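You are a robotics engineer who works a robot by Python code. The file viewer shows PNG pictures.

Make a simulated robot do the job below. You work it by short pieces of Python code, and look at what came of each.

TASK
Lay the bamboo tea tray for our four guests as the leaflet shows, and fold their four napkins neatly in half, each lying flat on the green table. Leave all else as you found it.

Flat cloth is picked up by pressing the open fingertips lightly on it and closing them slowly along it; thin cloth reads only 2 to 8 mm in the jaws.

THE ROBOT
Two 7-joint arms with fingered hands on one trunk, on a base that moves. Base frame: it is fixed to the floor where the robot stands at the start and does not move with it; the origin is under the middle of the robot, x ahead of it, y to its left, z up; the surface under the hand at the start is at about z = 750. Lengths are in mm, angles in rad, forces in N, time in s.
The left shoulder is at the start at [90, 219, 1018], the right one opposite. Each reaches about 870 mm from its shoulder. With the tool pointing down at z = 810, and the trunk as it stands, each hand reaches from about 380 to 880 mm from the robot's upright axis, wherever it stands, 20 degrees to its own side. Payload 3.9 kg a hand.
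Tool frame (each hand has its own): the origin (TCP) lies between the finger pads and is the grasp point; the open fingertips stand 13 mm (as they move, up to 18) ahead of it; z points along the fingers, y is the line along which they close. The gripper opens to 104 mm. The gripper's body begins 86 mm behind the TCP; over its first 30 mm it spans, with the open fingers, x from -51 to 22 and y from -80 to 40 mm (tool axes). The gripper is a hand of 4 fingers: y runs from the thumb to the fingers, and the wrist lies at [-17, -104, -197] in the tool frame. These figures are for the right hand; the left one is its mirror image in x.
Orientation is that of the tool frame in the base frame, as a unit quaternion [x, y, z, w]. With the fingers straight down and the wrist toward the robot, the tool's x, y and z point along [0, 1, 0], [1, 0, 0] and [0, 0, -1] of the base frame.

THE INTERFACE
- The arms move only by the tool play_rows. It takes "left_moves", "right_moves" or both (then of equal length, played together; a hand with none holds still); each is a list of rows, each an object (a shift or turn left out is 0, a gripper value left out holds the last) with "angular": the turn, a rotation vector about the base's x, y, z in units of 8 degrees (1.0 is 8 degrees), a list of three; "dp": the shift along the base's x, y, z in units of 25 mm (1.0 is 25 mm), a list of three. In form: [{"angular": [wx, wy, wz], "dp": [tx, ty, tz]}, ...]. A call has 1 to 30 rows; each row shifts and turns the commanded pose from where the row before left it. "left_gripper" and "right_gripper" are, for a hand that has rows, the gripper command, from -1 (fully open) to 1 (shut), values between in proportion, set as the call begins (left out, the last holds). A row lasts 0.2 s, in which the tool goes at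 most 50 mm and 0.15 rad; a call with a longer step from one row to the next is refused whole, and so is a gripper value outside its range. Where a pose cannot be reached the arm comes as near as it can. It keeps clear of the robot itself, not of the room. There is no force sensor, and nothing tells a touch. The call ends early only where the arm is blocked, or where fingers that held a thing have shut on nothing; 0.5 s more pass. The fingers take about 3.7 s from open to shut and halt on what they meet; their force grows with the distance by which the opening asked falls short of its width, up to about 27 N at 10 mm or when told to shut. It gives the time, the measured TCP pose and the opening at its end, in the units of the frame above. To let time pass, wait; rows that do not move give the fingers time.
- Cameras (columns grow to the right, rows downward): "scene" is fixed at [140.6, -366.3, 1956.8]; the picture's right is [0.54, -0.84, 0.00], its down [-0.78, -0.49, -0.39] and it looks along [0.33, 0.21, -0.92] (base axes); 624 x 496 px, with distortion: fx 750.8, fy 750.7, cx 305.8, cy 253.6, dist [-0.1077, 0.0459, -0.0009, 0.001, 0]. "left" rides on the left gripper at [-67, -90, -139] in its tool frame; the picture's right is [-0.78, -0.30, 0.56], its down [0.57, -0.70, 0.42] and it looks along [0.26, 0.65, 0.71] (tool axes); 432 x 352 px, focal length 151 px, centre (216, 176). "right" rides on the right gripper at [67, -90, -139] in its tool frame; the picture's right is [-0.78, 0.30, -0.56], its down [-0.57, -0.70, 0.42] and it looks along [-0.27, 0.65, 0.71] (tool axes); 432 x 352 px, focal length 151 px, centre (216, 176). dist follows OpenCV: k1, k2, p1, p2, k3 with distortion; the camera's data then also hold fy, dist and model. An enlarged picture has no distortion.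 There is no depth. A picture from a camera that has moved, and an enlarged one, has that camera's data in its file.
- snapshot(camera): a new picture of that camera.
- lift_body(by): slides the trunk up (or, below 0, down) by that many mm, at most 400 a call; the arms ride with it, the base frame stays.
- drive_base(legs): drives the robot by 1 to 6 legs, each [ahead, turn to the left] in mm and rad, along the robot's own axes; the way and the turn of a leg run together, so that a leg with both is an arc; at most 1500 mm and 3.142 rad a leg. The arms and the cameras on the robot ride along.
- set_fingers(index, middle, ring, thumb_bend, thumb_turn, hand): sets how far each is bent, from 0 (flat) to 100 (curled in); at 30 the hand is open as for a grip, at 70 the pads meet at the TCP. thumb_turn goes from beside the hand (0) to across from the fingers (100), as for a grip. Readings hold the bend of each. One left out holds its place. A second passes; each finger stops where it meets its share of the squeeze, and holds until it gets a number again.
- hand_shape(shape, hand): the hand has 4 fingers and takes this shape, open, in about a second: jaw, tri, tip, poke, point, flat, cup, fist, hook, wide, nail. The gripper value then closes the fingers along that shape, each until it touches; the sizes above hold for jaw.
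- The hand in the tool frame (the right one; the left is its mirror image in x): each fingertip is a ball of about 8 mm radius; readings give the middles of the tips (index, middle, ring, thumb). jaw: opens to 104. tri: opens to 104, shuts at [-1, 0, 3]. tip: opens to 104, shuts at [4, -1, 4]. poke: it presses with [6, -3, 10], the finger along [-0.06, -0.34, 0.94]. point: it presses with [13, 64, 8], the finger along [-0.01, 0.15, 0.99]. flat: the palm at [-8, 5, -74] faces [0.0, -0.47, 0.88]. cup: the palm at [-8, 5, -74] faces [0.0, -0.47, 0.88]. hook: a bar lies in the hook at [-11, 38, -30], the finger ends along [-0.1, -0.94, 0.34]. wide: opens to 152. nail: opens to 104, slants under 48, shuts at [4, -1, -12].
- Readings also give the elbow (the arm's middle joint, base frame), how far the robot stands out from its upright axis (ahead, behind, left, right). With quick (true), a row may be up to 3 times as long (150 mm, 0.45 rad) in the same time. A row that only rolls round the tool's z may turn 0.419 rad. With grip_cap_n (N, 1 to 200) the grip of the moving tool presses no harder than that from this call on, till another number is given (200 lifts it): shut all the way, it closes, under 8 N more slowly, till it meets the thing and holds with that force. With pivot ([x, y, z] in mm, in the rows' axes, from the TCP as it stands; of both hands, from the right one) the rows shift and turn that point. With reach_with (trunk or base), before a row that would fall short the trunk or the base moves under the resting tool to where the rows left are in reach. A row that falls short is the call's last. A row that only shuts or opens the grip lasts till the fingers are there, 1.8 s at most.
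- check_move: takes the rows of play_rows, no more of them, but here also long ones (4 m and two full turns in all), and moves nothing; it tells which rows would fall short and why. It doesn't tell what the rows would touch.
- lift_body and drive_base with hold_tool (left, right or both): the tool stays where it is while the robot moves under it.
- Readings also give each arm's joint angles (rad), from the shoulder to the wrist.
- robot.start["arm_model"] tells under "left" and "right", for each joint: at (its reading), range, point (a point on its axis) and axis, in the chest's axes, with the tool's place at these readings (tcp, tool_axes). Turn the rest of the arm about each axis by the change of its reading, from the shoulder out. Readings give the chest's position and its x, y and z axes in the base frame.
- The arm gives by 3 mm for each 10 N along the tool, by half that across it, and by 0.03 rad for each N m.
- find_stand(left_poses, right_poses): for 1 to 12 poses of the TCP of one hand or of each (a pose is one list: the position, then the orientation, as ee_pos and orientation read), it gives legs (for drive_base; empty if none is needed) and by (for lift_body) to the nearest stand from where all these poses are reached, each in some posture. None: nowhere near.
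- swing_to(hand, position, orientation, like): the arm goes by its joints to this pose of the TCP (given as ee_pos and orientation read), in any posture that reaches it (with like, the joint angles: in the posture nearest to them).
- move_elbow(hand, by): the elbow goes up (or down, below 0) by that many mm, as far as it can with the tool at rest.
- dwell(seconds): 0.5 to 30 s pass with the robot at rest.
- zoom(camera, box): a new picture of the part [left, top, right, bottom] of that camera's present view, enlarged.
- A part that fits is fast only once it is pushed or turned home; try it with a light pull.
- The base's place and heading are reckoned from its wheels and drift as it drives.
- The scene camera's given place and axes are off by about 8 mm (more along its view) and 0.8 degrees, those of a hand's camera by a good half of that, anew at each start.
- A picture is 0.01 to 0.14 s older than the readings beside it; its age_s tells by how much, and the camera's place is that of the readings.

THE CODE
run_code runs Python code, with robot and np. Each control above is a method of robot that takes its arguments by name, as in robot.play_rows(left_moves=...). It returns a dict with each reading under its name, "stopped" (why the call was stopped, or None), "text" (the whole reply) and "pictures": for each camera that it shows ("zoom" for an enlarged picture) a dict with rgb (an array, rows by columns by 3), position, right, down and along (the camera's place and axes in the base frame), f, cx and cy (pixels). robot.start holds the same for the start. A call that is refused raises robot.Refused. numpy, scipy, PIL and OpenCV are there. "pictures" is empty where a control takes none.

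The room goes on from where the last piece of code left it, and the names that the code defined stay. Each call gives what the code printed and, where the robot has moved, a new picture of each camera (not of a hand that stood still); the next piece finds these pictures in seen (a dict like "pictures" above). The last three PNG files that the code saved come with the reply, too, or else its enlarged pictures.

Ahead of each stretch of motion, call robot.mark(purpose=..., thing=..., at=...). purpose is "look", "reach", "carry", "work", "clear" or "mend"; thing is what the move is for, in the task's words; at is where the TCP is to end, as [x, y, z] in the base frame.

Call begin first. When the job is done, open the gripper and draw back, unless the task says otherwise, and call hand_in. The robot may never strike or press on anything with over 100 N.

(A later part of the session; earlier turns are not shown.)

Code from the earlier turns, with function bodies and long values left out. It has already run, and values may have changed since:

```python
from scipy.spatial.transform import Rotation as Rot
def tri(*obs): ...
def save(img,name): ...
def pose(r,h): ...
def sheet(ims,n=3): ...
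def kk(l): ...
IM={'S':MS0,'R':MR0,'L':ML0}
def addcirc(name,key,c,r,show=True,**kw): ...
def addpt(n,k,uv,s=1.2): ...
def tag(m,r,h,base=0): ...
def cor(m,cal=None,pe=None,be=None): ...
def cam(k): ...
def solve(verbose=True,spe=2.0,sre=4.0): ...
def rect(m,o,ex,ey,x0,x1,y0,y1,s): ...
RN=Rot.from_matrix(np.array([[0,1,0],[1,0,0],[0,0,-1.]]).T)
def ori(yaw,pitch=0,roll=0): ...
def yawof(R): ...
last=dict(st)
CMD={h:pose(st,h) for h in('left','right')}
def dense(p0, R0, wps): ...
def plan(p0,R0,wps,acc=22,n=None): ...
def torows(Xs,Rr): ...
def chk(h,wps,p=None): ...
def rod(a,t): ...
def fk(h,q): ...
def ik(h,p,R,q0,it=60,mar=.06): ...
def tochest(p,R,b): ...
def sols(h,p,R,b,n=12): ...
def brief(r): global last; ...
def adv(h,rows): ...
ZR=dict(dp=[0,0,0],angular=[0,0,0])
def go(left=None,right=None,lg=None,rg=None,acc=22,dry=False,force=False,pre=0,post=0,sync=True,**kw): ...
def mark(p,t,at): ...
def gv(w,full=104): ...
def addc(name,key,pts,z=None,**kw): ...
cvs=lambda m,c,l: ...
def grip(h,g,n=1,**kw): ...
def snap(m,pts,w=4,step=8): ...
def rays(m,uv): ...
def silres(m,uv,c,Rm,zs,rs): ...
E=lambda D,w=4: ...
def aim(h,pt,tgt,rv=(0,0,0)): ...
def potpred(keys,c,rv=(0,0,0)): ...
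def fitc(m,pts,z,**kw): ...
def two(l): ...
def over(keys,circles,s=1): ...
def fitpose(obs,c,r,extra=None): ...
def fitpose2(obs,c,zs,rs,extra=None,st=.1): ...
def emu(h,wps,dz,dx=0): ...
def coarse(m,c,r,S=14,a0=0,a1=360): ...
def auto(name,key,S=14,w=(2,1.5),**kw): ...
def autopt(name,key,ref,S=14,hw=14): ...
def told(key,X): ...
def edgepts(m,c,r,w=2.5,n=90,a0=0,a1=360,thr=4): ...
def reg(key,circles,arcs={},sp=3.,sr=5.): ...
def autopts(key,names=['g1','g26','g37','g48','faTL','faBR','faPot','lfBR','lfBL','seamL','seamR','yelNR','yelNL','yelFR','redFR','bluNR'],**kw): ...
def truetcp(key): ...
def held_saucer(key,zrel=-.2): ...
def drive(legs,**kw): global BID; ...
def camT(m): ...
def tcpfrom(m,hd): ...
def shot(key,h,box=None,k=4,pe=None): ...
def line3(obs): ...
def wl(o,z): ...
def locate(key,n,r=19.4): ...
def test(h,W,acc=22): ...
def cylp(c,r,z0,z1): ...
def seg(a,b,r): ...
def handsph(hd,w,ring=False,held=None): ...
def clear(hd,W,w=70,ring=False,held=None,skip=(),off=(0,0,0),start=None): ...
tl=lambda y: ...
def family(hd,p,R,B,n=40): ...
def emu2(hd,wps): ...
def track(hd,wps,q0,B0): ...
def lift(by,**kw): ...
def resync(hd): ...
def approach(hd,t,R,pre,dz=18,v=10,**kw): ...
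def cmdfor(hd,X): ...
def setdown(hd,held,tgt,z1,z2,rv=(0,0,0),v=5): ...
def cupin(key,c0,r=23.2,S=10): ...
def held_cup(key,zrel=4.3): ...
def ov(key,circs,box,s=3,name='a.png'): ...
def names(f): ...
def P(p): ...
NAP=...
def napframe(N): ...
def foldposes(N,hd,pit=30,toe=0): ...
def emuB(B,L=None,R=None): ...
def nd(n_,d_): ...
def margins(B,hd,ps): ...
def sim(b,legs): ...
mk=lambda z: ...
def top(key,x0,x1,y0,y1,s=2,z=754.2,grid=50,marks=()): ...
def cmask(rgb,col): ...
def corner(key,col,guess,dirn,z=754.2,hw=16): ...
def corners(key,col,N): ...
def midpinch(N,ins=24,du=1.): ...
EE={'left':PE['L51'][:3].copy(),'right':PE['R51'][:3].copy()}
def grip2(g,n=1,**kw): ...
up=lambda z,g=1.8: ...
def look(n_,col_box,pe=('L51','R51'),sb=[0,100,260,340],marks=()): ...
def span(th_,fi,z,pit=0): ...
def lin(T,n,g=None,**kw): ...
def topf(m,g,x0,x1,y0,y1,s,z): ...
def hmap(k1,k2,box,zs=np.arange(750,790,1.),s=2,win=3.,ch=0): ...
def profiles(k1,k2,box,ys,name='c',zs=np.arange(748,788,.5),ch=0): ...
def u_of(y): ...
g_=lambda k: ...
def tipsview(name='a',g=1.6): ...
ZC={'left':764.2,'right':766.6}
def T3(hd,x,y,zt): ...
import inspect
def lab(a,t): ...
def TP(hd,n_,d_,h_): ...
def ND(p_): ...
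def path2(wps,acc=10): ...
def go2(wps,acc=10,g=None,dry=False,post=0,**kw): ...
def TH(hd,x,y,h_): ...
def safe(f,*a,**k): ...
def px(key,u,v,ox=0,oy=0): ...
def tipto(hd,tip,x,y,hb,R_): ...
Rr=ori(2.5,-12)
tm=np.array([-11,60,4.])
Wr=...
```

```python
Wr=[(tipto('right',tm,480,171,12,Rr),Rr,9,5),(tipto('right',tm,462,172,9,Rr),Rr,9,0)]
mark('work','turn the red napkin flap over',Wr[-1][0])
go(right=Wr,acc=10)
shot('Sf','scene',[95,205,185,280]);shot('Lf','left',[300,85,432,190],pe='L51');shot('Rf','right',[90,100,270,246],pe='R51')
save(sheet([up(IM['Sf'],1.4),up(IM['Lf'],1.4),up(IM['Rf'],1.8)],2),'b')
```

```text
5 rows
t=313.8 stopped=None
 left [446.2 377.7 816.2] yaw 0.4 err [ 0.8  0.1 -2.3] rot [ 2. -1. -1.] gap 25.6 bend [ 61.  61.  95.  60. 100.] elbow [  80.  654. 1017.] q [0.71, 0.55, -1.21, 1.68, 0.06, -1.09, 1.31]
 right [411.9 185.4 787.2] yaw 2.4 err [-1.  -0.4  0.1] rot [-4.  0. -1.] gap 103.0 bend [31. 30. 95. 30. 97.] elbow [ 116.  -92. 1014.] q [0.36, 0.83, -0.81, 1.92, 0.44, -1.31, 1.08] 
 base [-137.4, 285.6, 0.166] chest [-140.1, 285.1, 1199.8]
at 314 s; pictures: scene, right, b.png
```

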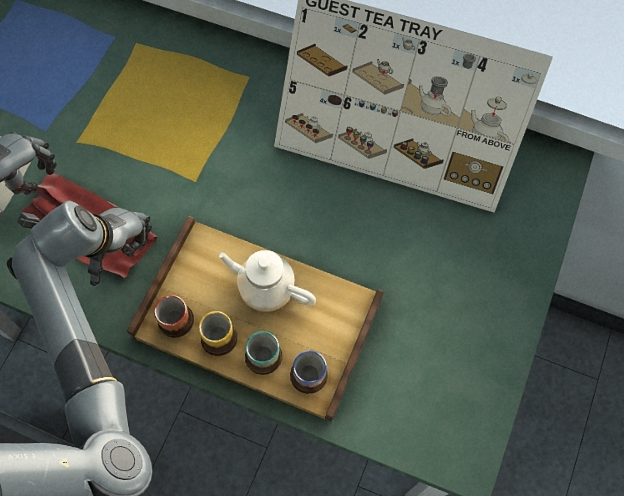

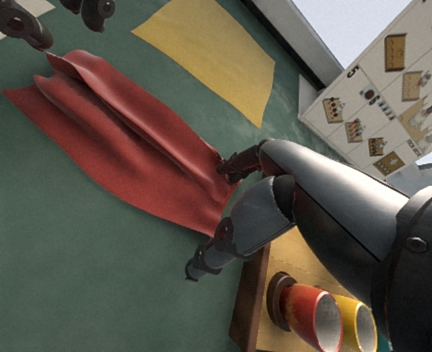

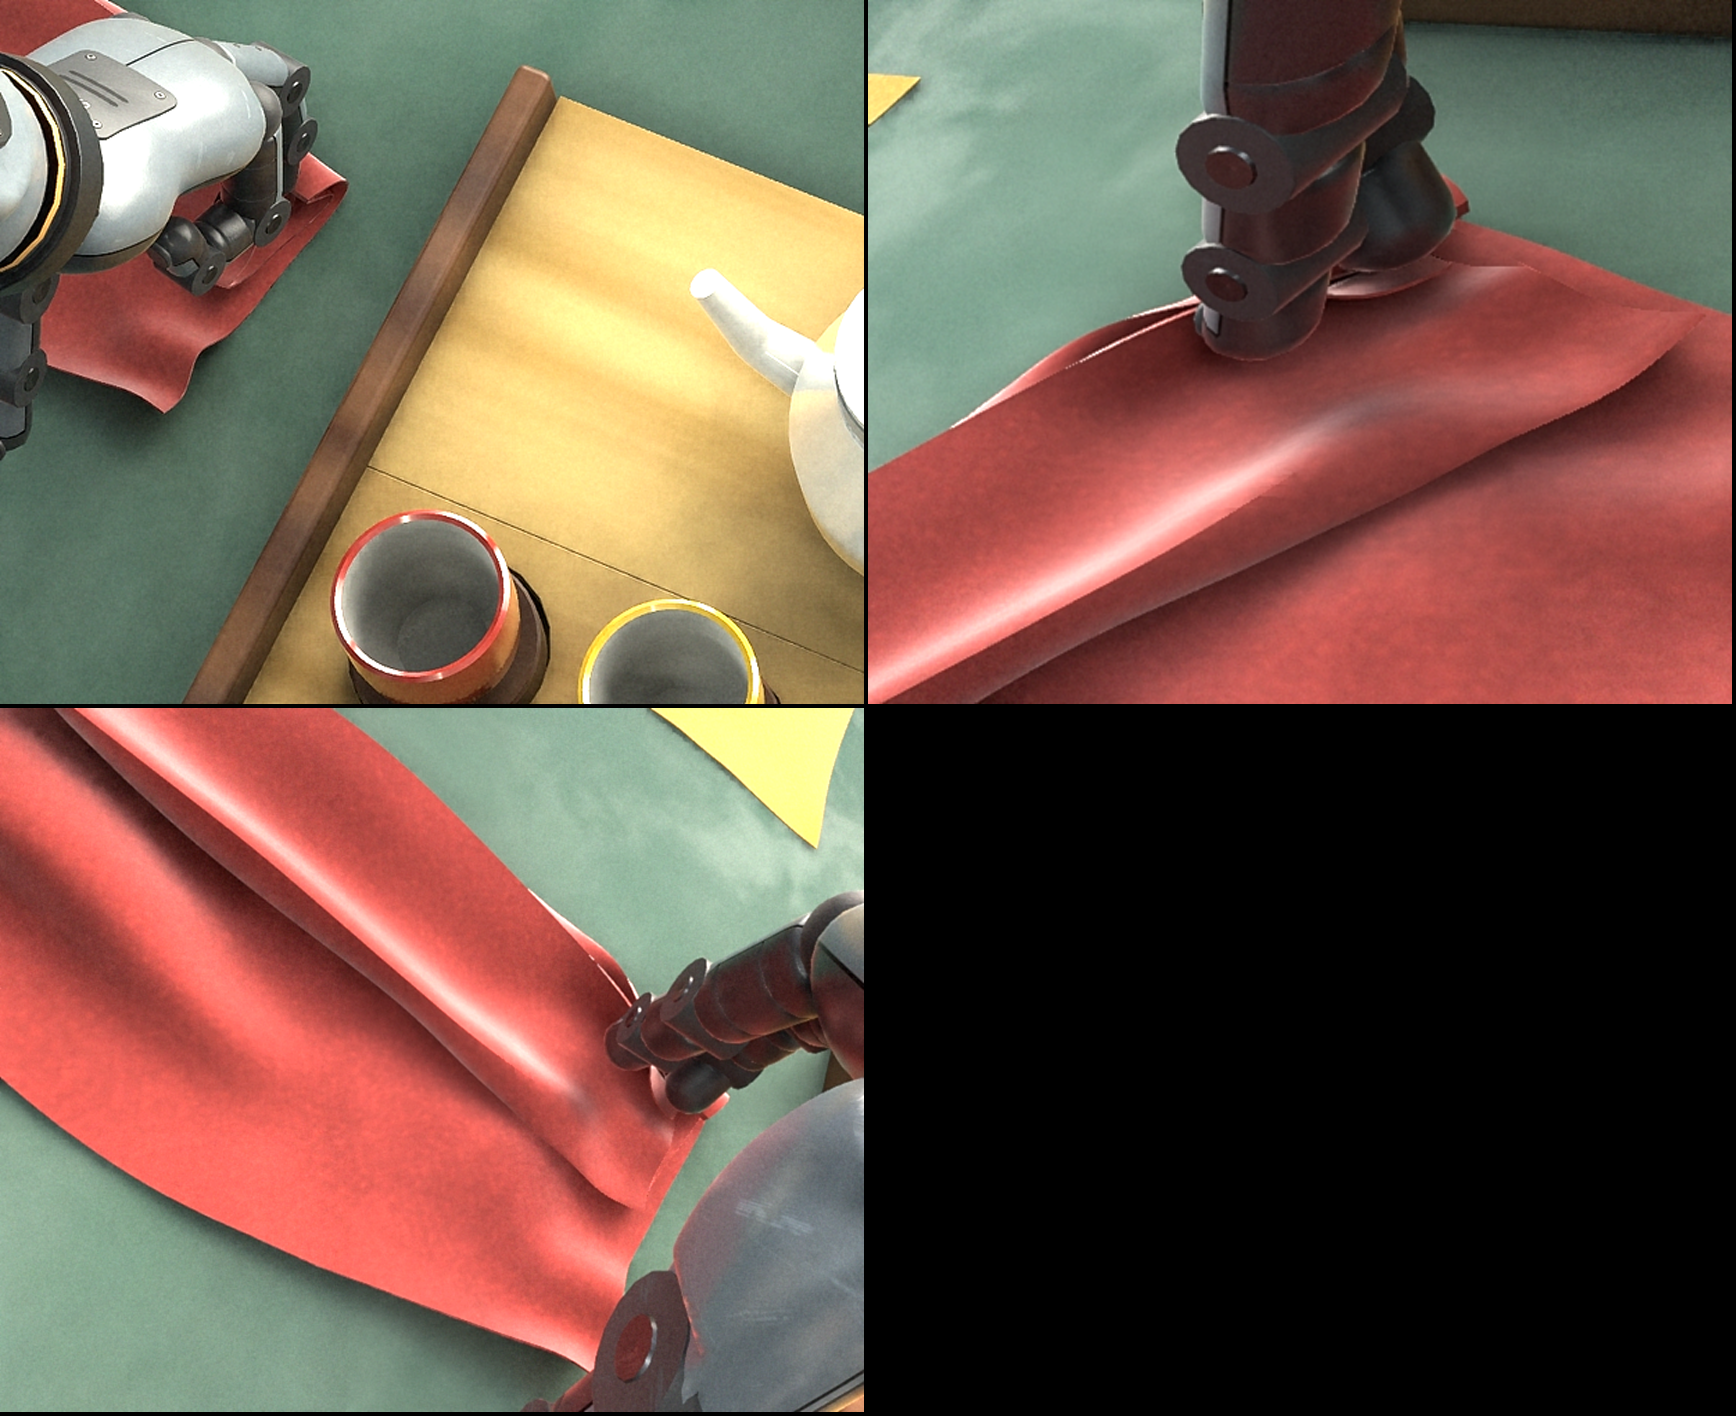

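```python
print(NAP,ZC)
save(sheet([top(k,220,560,100,450,2) for k in('L53','R53','L54','R54')],4),'a')
for k in('L52','L53','R53','L54','R54','L55','L56','L57','R57','L58'):
    p_,R_=truetcp(k);print(k,p_.round(1),IM[k]['tp'].round(1),(R_*RN.inv()).as_euler('ZYX',degrees=True).round(1))
```

```text
{'red': {'FR': (536.8, 145.2), 'FL': (511.4, 392.3), 'NL': (260.5, 372), 'NR': (285.8, 121.9)}, 'yellow': {'NR': (601, 163), 'FR': (848, 211), 'FL': (797, 455), 'NL': (551, 407)}, 'blue': {'NR': (538, 472), 'FR': (788, 499), 'FL': (756, 746), 'NL': (505, 718)}, 'white': {'NR': (247, 414), 'FR': (492, 457), 'FL': (448, 702), 'NL': (203, 659)}} {'left': 764.2, 'right': 766.6}
L52 [389.2 357.6 766.2] [398.7 359.2 764.5] [ 5.5 -0.5 -0.1]
L53 [389.7 357.5 765.1] [399.1 359.1 763.3] [ 5.9 -0.9 -0.1]
R53 [410.7 158.3 766. ] [419.9 163.6 765.5] [ 6.  -0.9  0.1]
L54 [403.6 359.5 775.8] [413.  361.  774.1] [ 5.9 -0.3 -0.3]
R54 [424.5 158.9 775.4] [433.7 164.2 775. ] [ 5.9 -0.1 -0.1]
L55 [406.3 357.4 765. ] [415.8 359.  763.3] [ 5.9 -0.  -0.1]
L56 [500.3 367.5 884.3] [509.8 369.1 882.6] [ 5.8  0.2 -0. ]
L57 [368.1 353.8 780. ] [377.6 355.4 778.2] [  5.7 -28.   -0.4]
R57 [388.9 152.4 780.2] [398.1 157.7 779.7] [  6.  -27.9  -0.1]
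L58 [318.8 349.9 850.1] [328.2 351.4 848.3] [ 5.6 -8.   0. ]
at 314 s; pictures: none, as the robot has not moved
```

View /workdir/runs/start0/a.png

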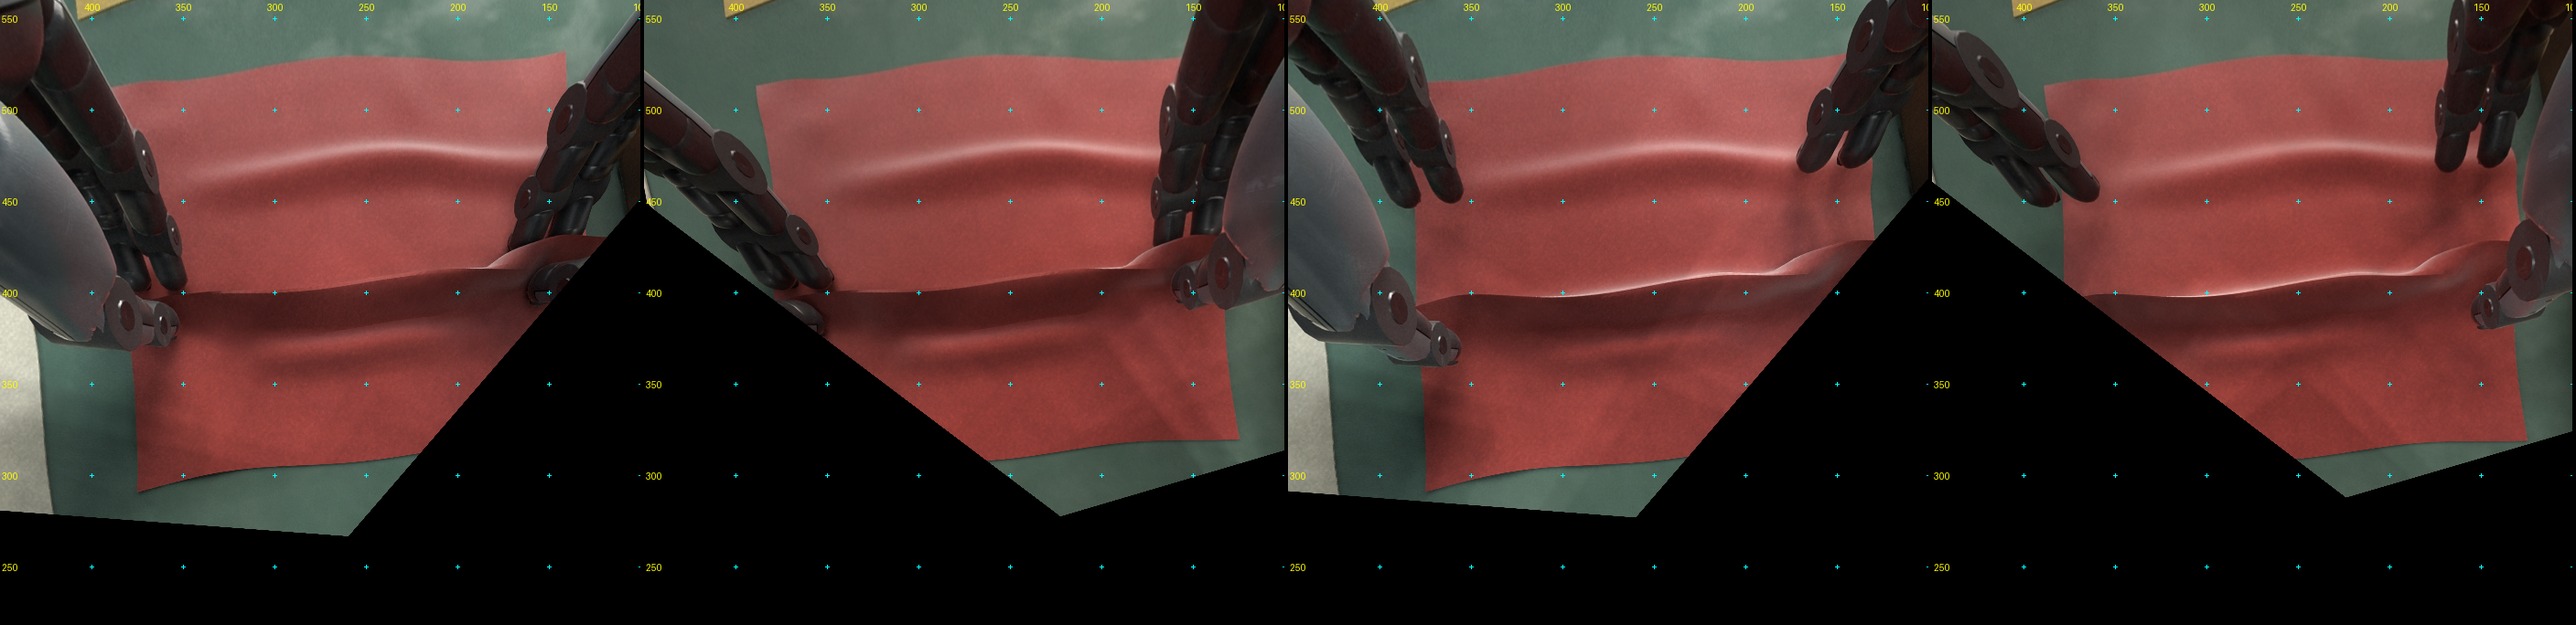

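```python
NAP['white']={'NR':(245.8,414.5),'FR':(494.7,457),'FL':(448.6,702.7),'NL':(203,659)}
PW,uW,vW,yw=midpinch(NAP['white'],ins=29,du=2.5);print(PW,yw)
Rw=ori(yw,0.3)
pR=CMD['right'][0]+EE['right'];pL=CMD['left'][0]+EE['left']
W=[(TH('left',pL[0]-8,pL[1]+22,72),ori(2,8),TH('right',pR[0]+6,pR[1]+6,66),ori(3,-10),18,15),
   (TH('left',*(PW['left']-25*vW[:2]),72),Rw,TH('right',*(PW['right']-25*vW[:2]),72),Rw,34,20),
   (TH('left',*PW['left'],48),Rw,TH('right',*PW['right'],48),Rw,20,0)]
go2(W,acc=16,dry=True)
mark('reach','white napkin',W[-1][2])
go2(W,acc=16,g=gv(40))
look(84,(170,530,380,740))
```

```text
{'right': array([367.5, 464.7]), 'left': array([333.4, 652.8])} 10.279130231932253
13 rows; hand distance 191.1..210.8 
13 rows; hand distance 191.1..210.8 
t=317.1 stopped=None
 left [343.1 654.7 798.3] yaw 10.0 err [ 0.2  0.4 -2.2] rot [-1. -8. -5.] gap 40.3 bend [ 55.  55.  95.  54. 100.] elbow [ -64.  791. 1111.] q [0.38, 1.27, -0.99, 1.98, 0.36, -0.79, 1.24]
 right [375.7 469.8 801.9] yaw 10.1 err [-1.  -0.2  0.2] rot [-2.  4. -2.] gap 40.4 bend [ 55.  55.  95.  55. 100.] elbow [172. 103. 988.] q [0.7, 0.21, -1.18, 1.52, 0.09, -1.4, 1.35] 
 base [-137.4, 285.6, 0.166] chest [-140.1, 285.1, 1199.8]
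at 317 s; pictures: scene, right, left, a.png, b.png
```

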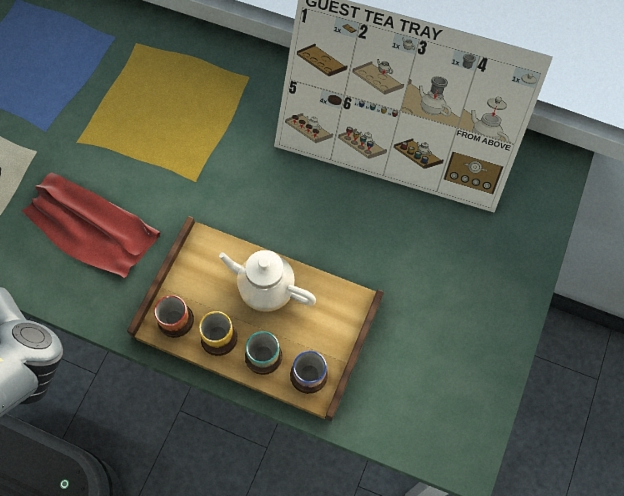

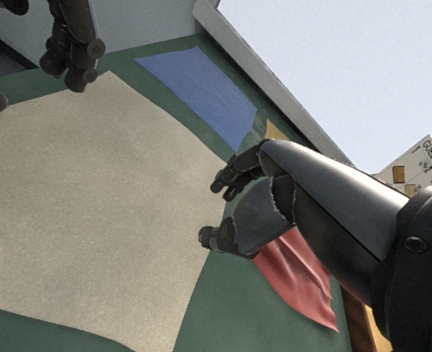

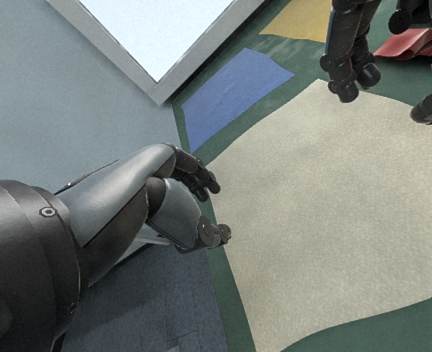

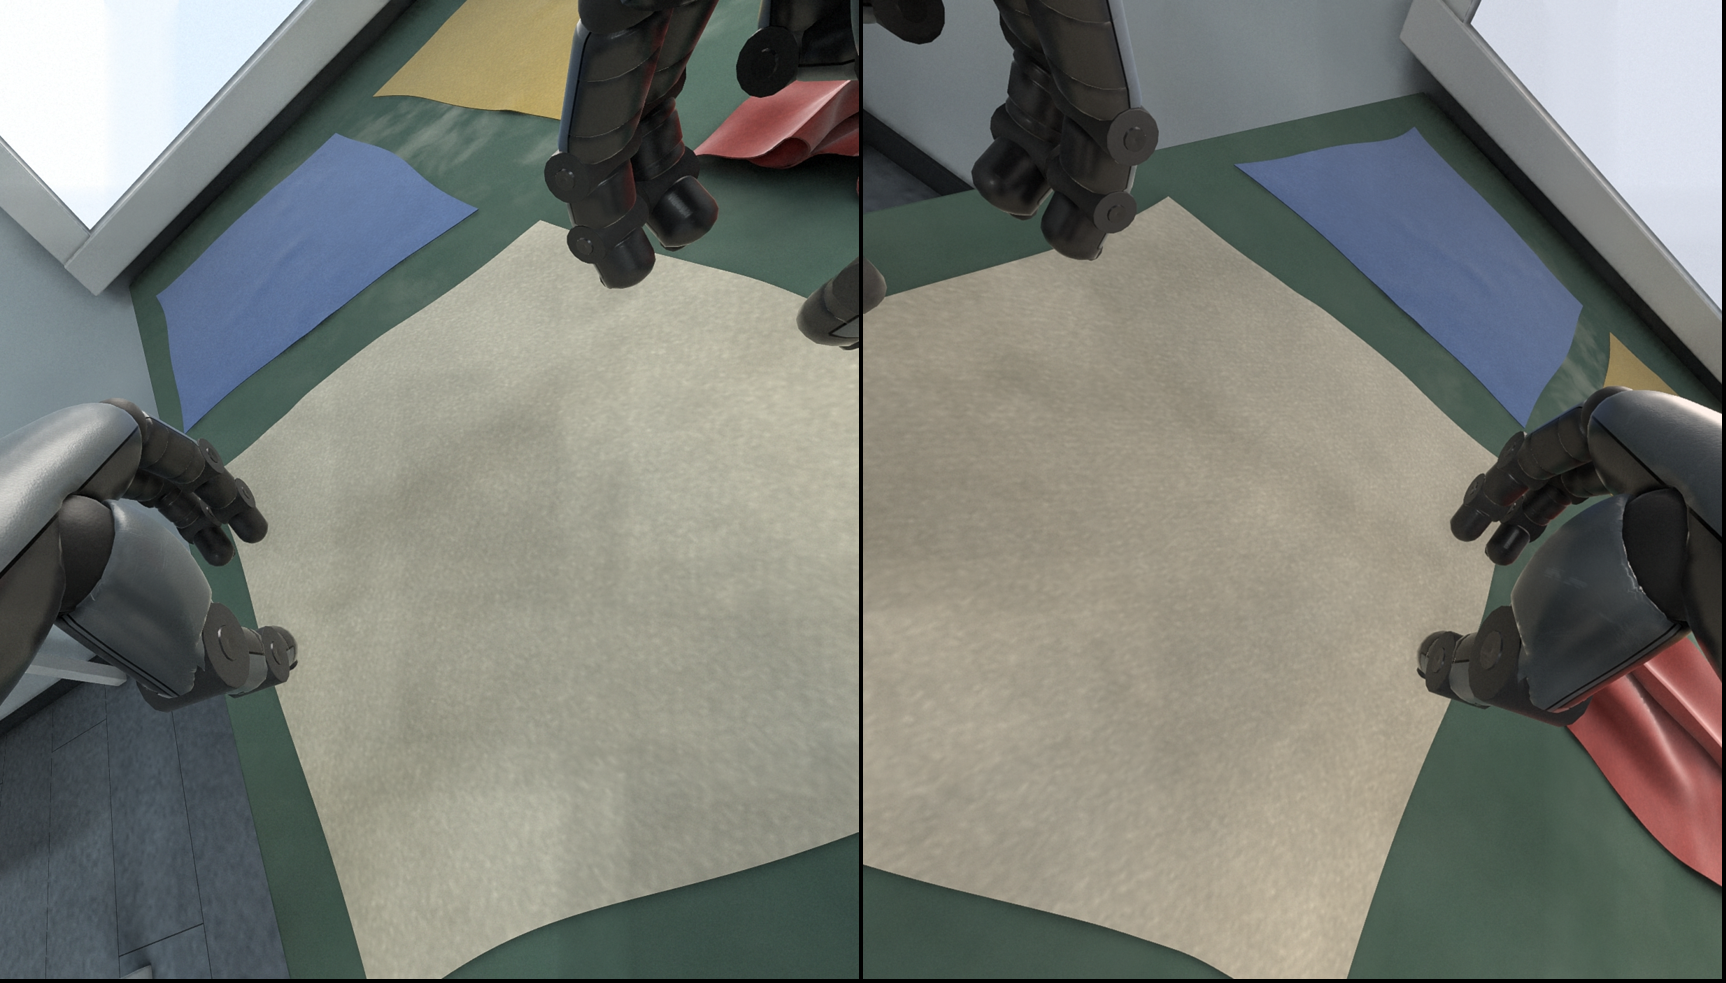

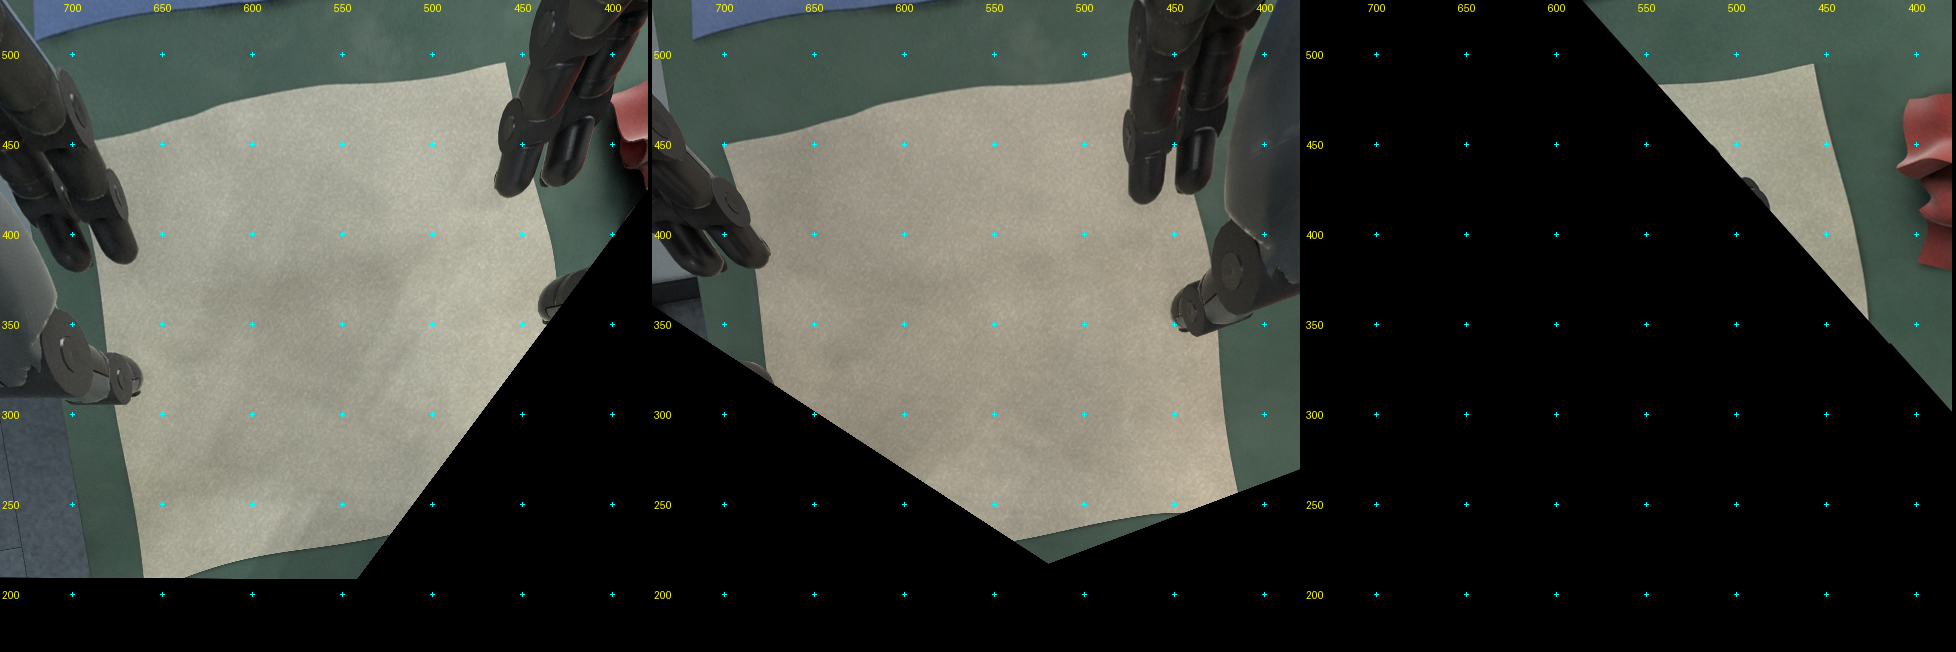

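```python
def tipz(r=None):
    r=r or last
    for hd in('left','right'):
        p_,R_=pose(r,hd);T_=np.array(r[hd+'_fingertips'])[[0,1,3]]
        print(hd,'tips(index,middle,thumb) true',(R_.apply(T_)+p_+EE[hd]).round(1).tolist())
tipz()
RwL,RwR=ori(yw+.3,0.0),ori(yw+.1,0.5)
sag={'left':-2.2,'right':0.1}
W=[(T3('left',*PW['left'],ZC['left']-sag['left']+6),RwL,T3('right',*PW['right'],ZC['right']-sag['right']+6),RwR,14,0),
   (T3('left',*PW['left'],ZC['left']-sag['left']-1.8),RwL,T3('right',*PW['right'],ZC['right']-sag['right']-1.8),RwR,3.5,0)]
mark('reach','white napkin',W[-1][2])
go2(W,acc=10);tipz()
tipsview('a',1.2)
```

```text
left tips(index,middle,thumb) true [[361.9, 648.9, 795.6], [358.3, 668.9, 796.8], [305.4, 648.2, 797.0]]
right tips(index,middle,thumb) true [[393.2, 477.9, 798.5], [395.8, 458.2, 799.2], [338.1, 459.5, 799.1]]
6 rows; hand distance 191.1..191.1 
t=318.6 stopped=None
 left [343.5 654.5 763.2] yaw 10.6 err [ 0.6  0.2 -1.4] rot [ 2. -1. -1.] gap 40.3 bend [ 55.  55.  95.  54. 100.] elbow [ -60.  782. 1088.] q [0.36, 1.19, -1.01, 1.89, 0.3, -0.77, 1.24]
 right [376.1 469.9 765.9] yaw 10.2 err [-0.6 -0.1  1.2] rot [ 0.  2. -3.] gap 40.4 bend [ 55.  55.  95.  55. 100.] elbow [163. 105. 981.] q [0.68, 0.19, -1.21, 1.43, 0.05, -1.3, 1.38] 
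 base [-137.4, 285.6, 0.166] chest [-140.6, 285.1, 1199.9]
left tips(index,middle,thumb) true [[362.3, 648.9, 760.2], [358.5, 669.0, 761.5], [305.8, 647.7, 762.2]]
right tips(index,middle,thumb) true [[393.6, 478.0, 762.7], [396.2, 458.4, 763.4], [338.6, 459.6, 763.0]]
at 319 s; pictures: scene, right, left, a.png
```

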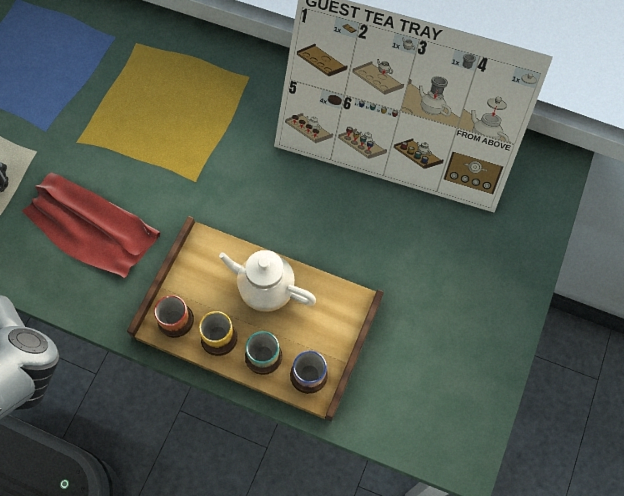

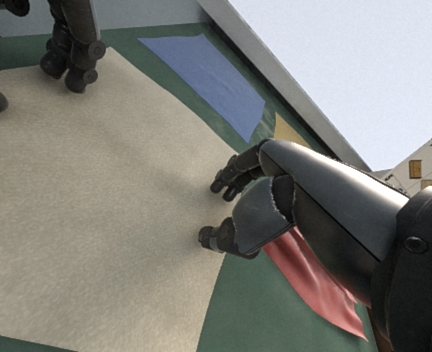

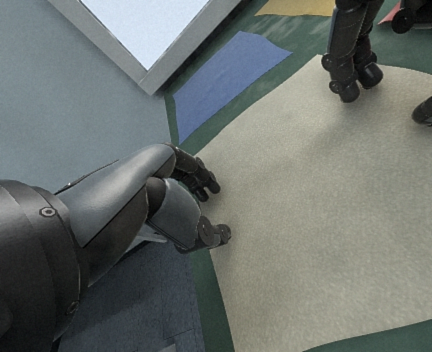

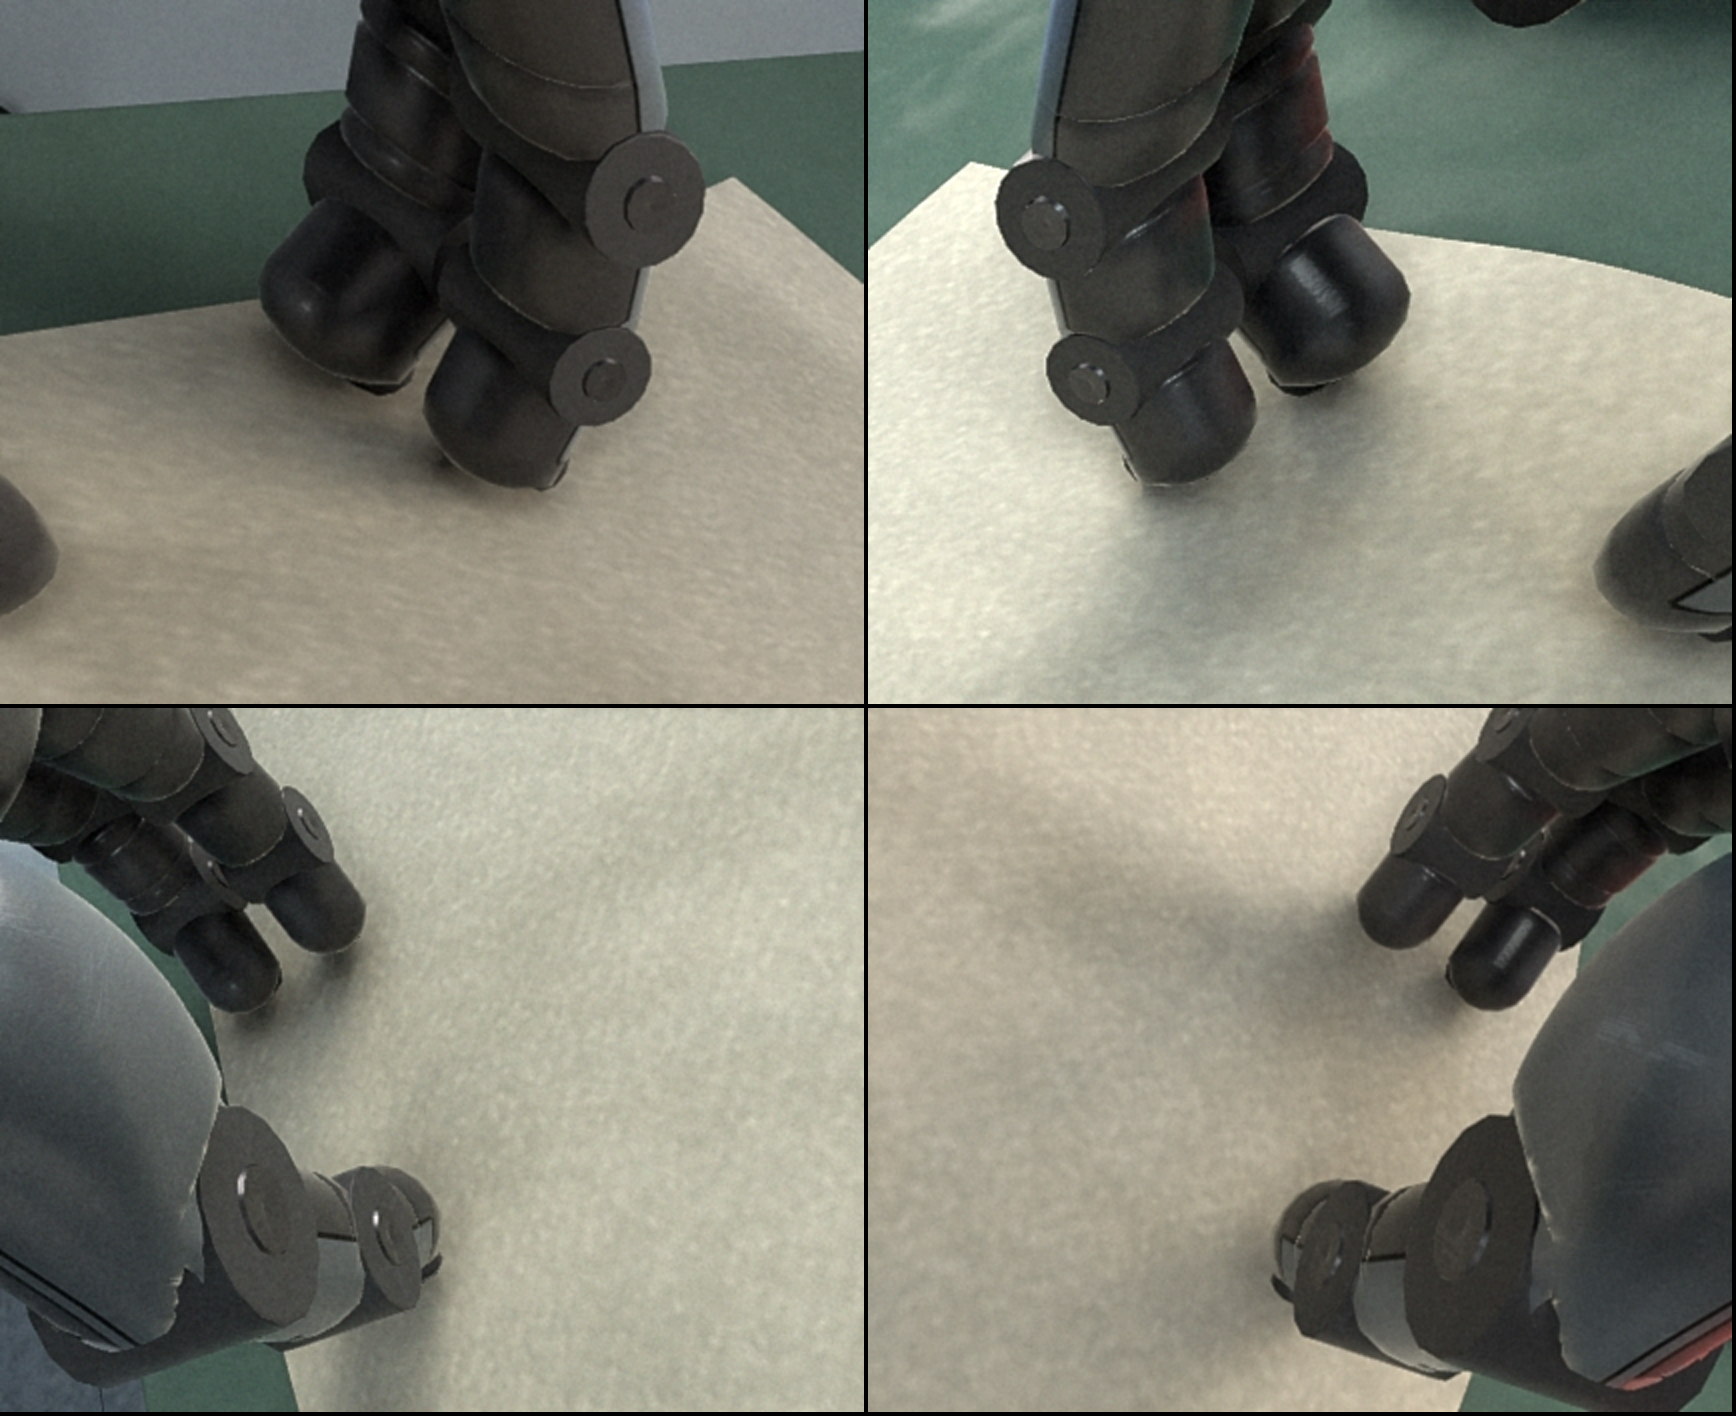

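```python
def closefw(u,fw=15,n=7,dpit={'left':0,'right':0},dz={'left':0,'right':0},cap=15,post=1):
    a={};rows={}
    for hd in('left','right'):
        p0,R0=CMD[hd];R1=R0*Rot.from_rotvec([0,0,0]);v=np.array([-u[1],u[0],0.])
        R1=Rot.from_rotvec(-np.radians(dpit[hd])*v)*R0
        X=np.array([p0]+[p0+np.r_[u[:2],0]*fw*(i+1)/n+[0,0,dz[hd]] for i in range(n)])
        rows[hd]=torows(X,Rot.concatenate([R0]+[R1]*n))+[ZR]*post;a[hd+'_moves']=rows[hd];a[hd+'_gripper']=1.
    r=robot.play_rows(**a,grip_cap_n=cap)
    for hd in rows: CMD[hd]=adv(hd,rows[hd])
    brief(r);tipz(r)
    if r['stopped']: print(r['text']);resync('left');resync('right')
mark('reach','white napkin',CMD['right'][0]+15*uW)
closefw(uW,15,7,dpit={'left':.55,'right':.25},dz={'left':-.3,'right':-.1})
look(85,(170,530,380,740))
tipsview('c',1.2)
```

```text
t=320.7 stopped=None
 left [358.2 657.2 763.4] yaw 10.6 err [ 0.6  0.2 -0.9] rot [-3. -5. -1.] gap 0.1 bend [ 71.  71.  95.  66. 100.] elbow [ -52.  778. 1083.] q [0.39, 1.16, -1.01, 1.84, 0.32, -0.76, 1.22]
 right [390.1 473.  766.6] yaw 10.3 err [-1.4  0.3  2. ] rot [-4.  1. -1.] gap 0.0 bend [ 71.  72.  96.  70. 100.] elbow [167. 113. 985.] q [0.7, 0.17, -1.2, 1.38, 0.06, -1.28, 1.37] 
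 base [-137.4, 285.6, 0.166] chest [-140.7, 284.8, 1199.8]
left tips(index,middle,thumb) true [[352.6, 649.6, 761.1], [350.2, 667.2, 761.4], [334.9, 653.3, 762.4]]
right tips(index,middle,thumb) true [[381.5, 474.7, 763.2], [383.8, 456.9, 764.2], [372.4, 466.1, 764.5]]
at 321 s; pictures: scene, right, left, a.png, b.png, c.png
```

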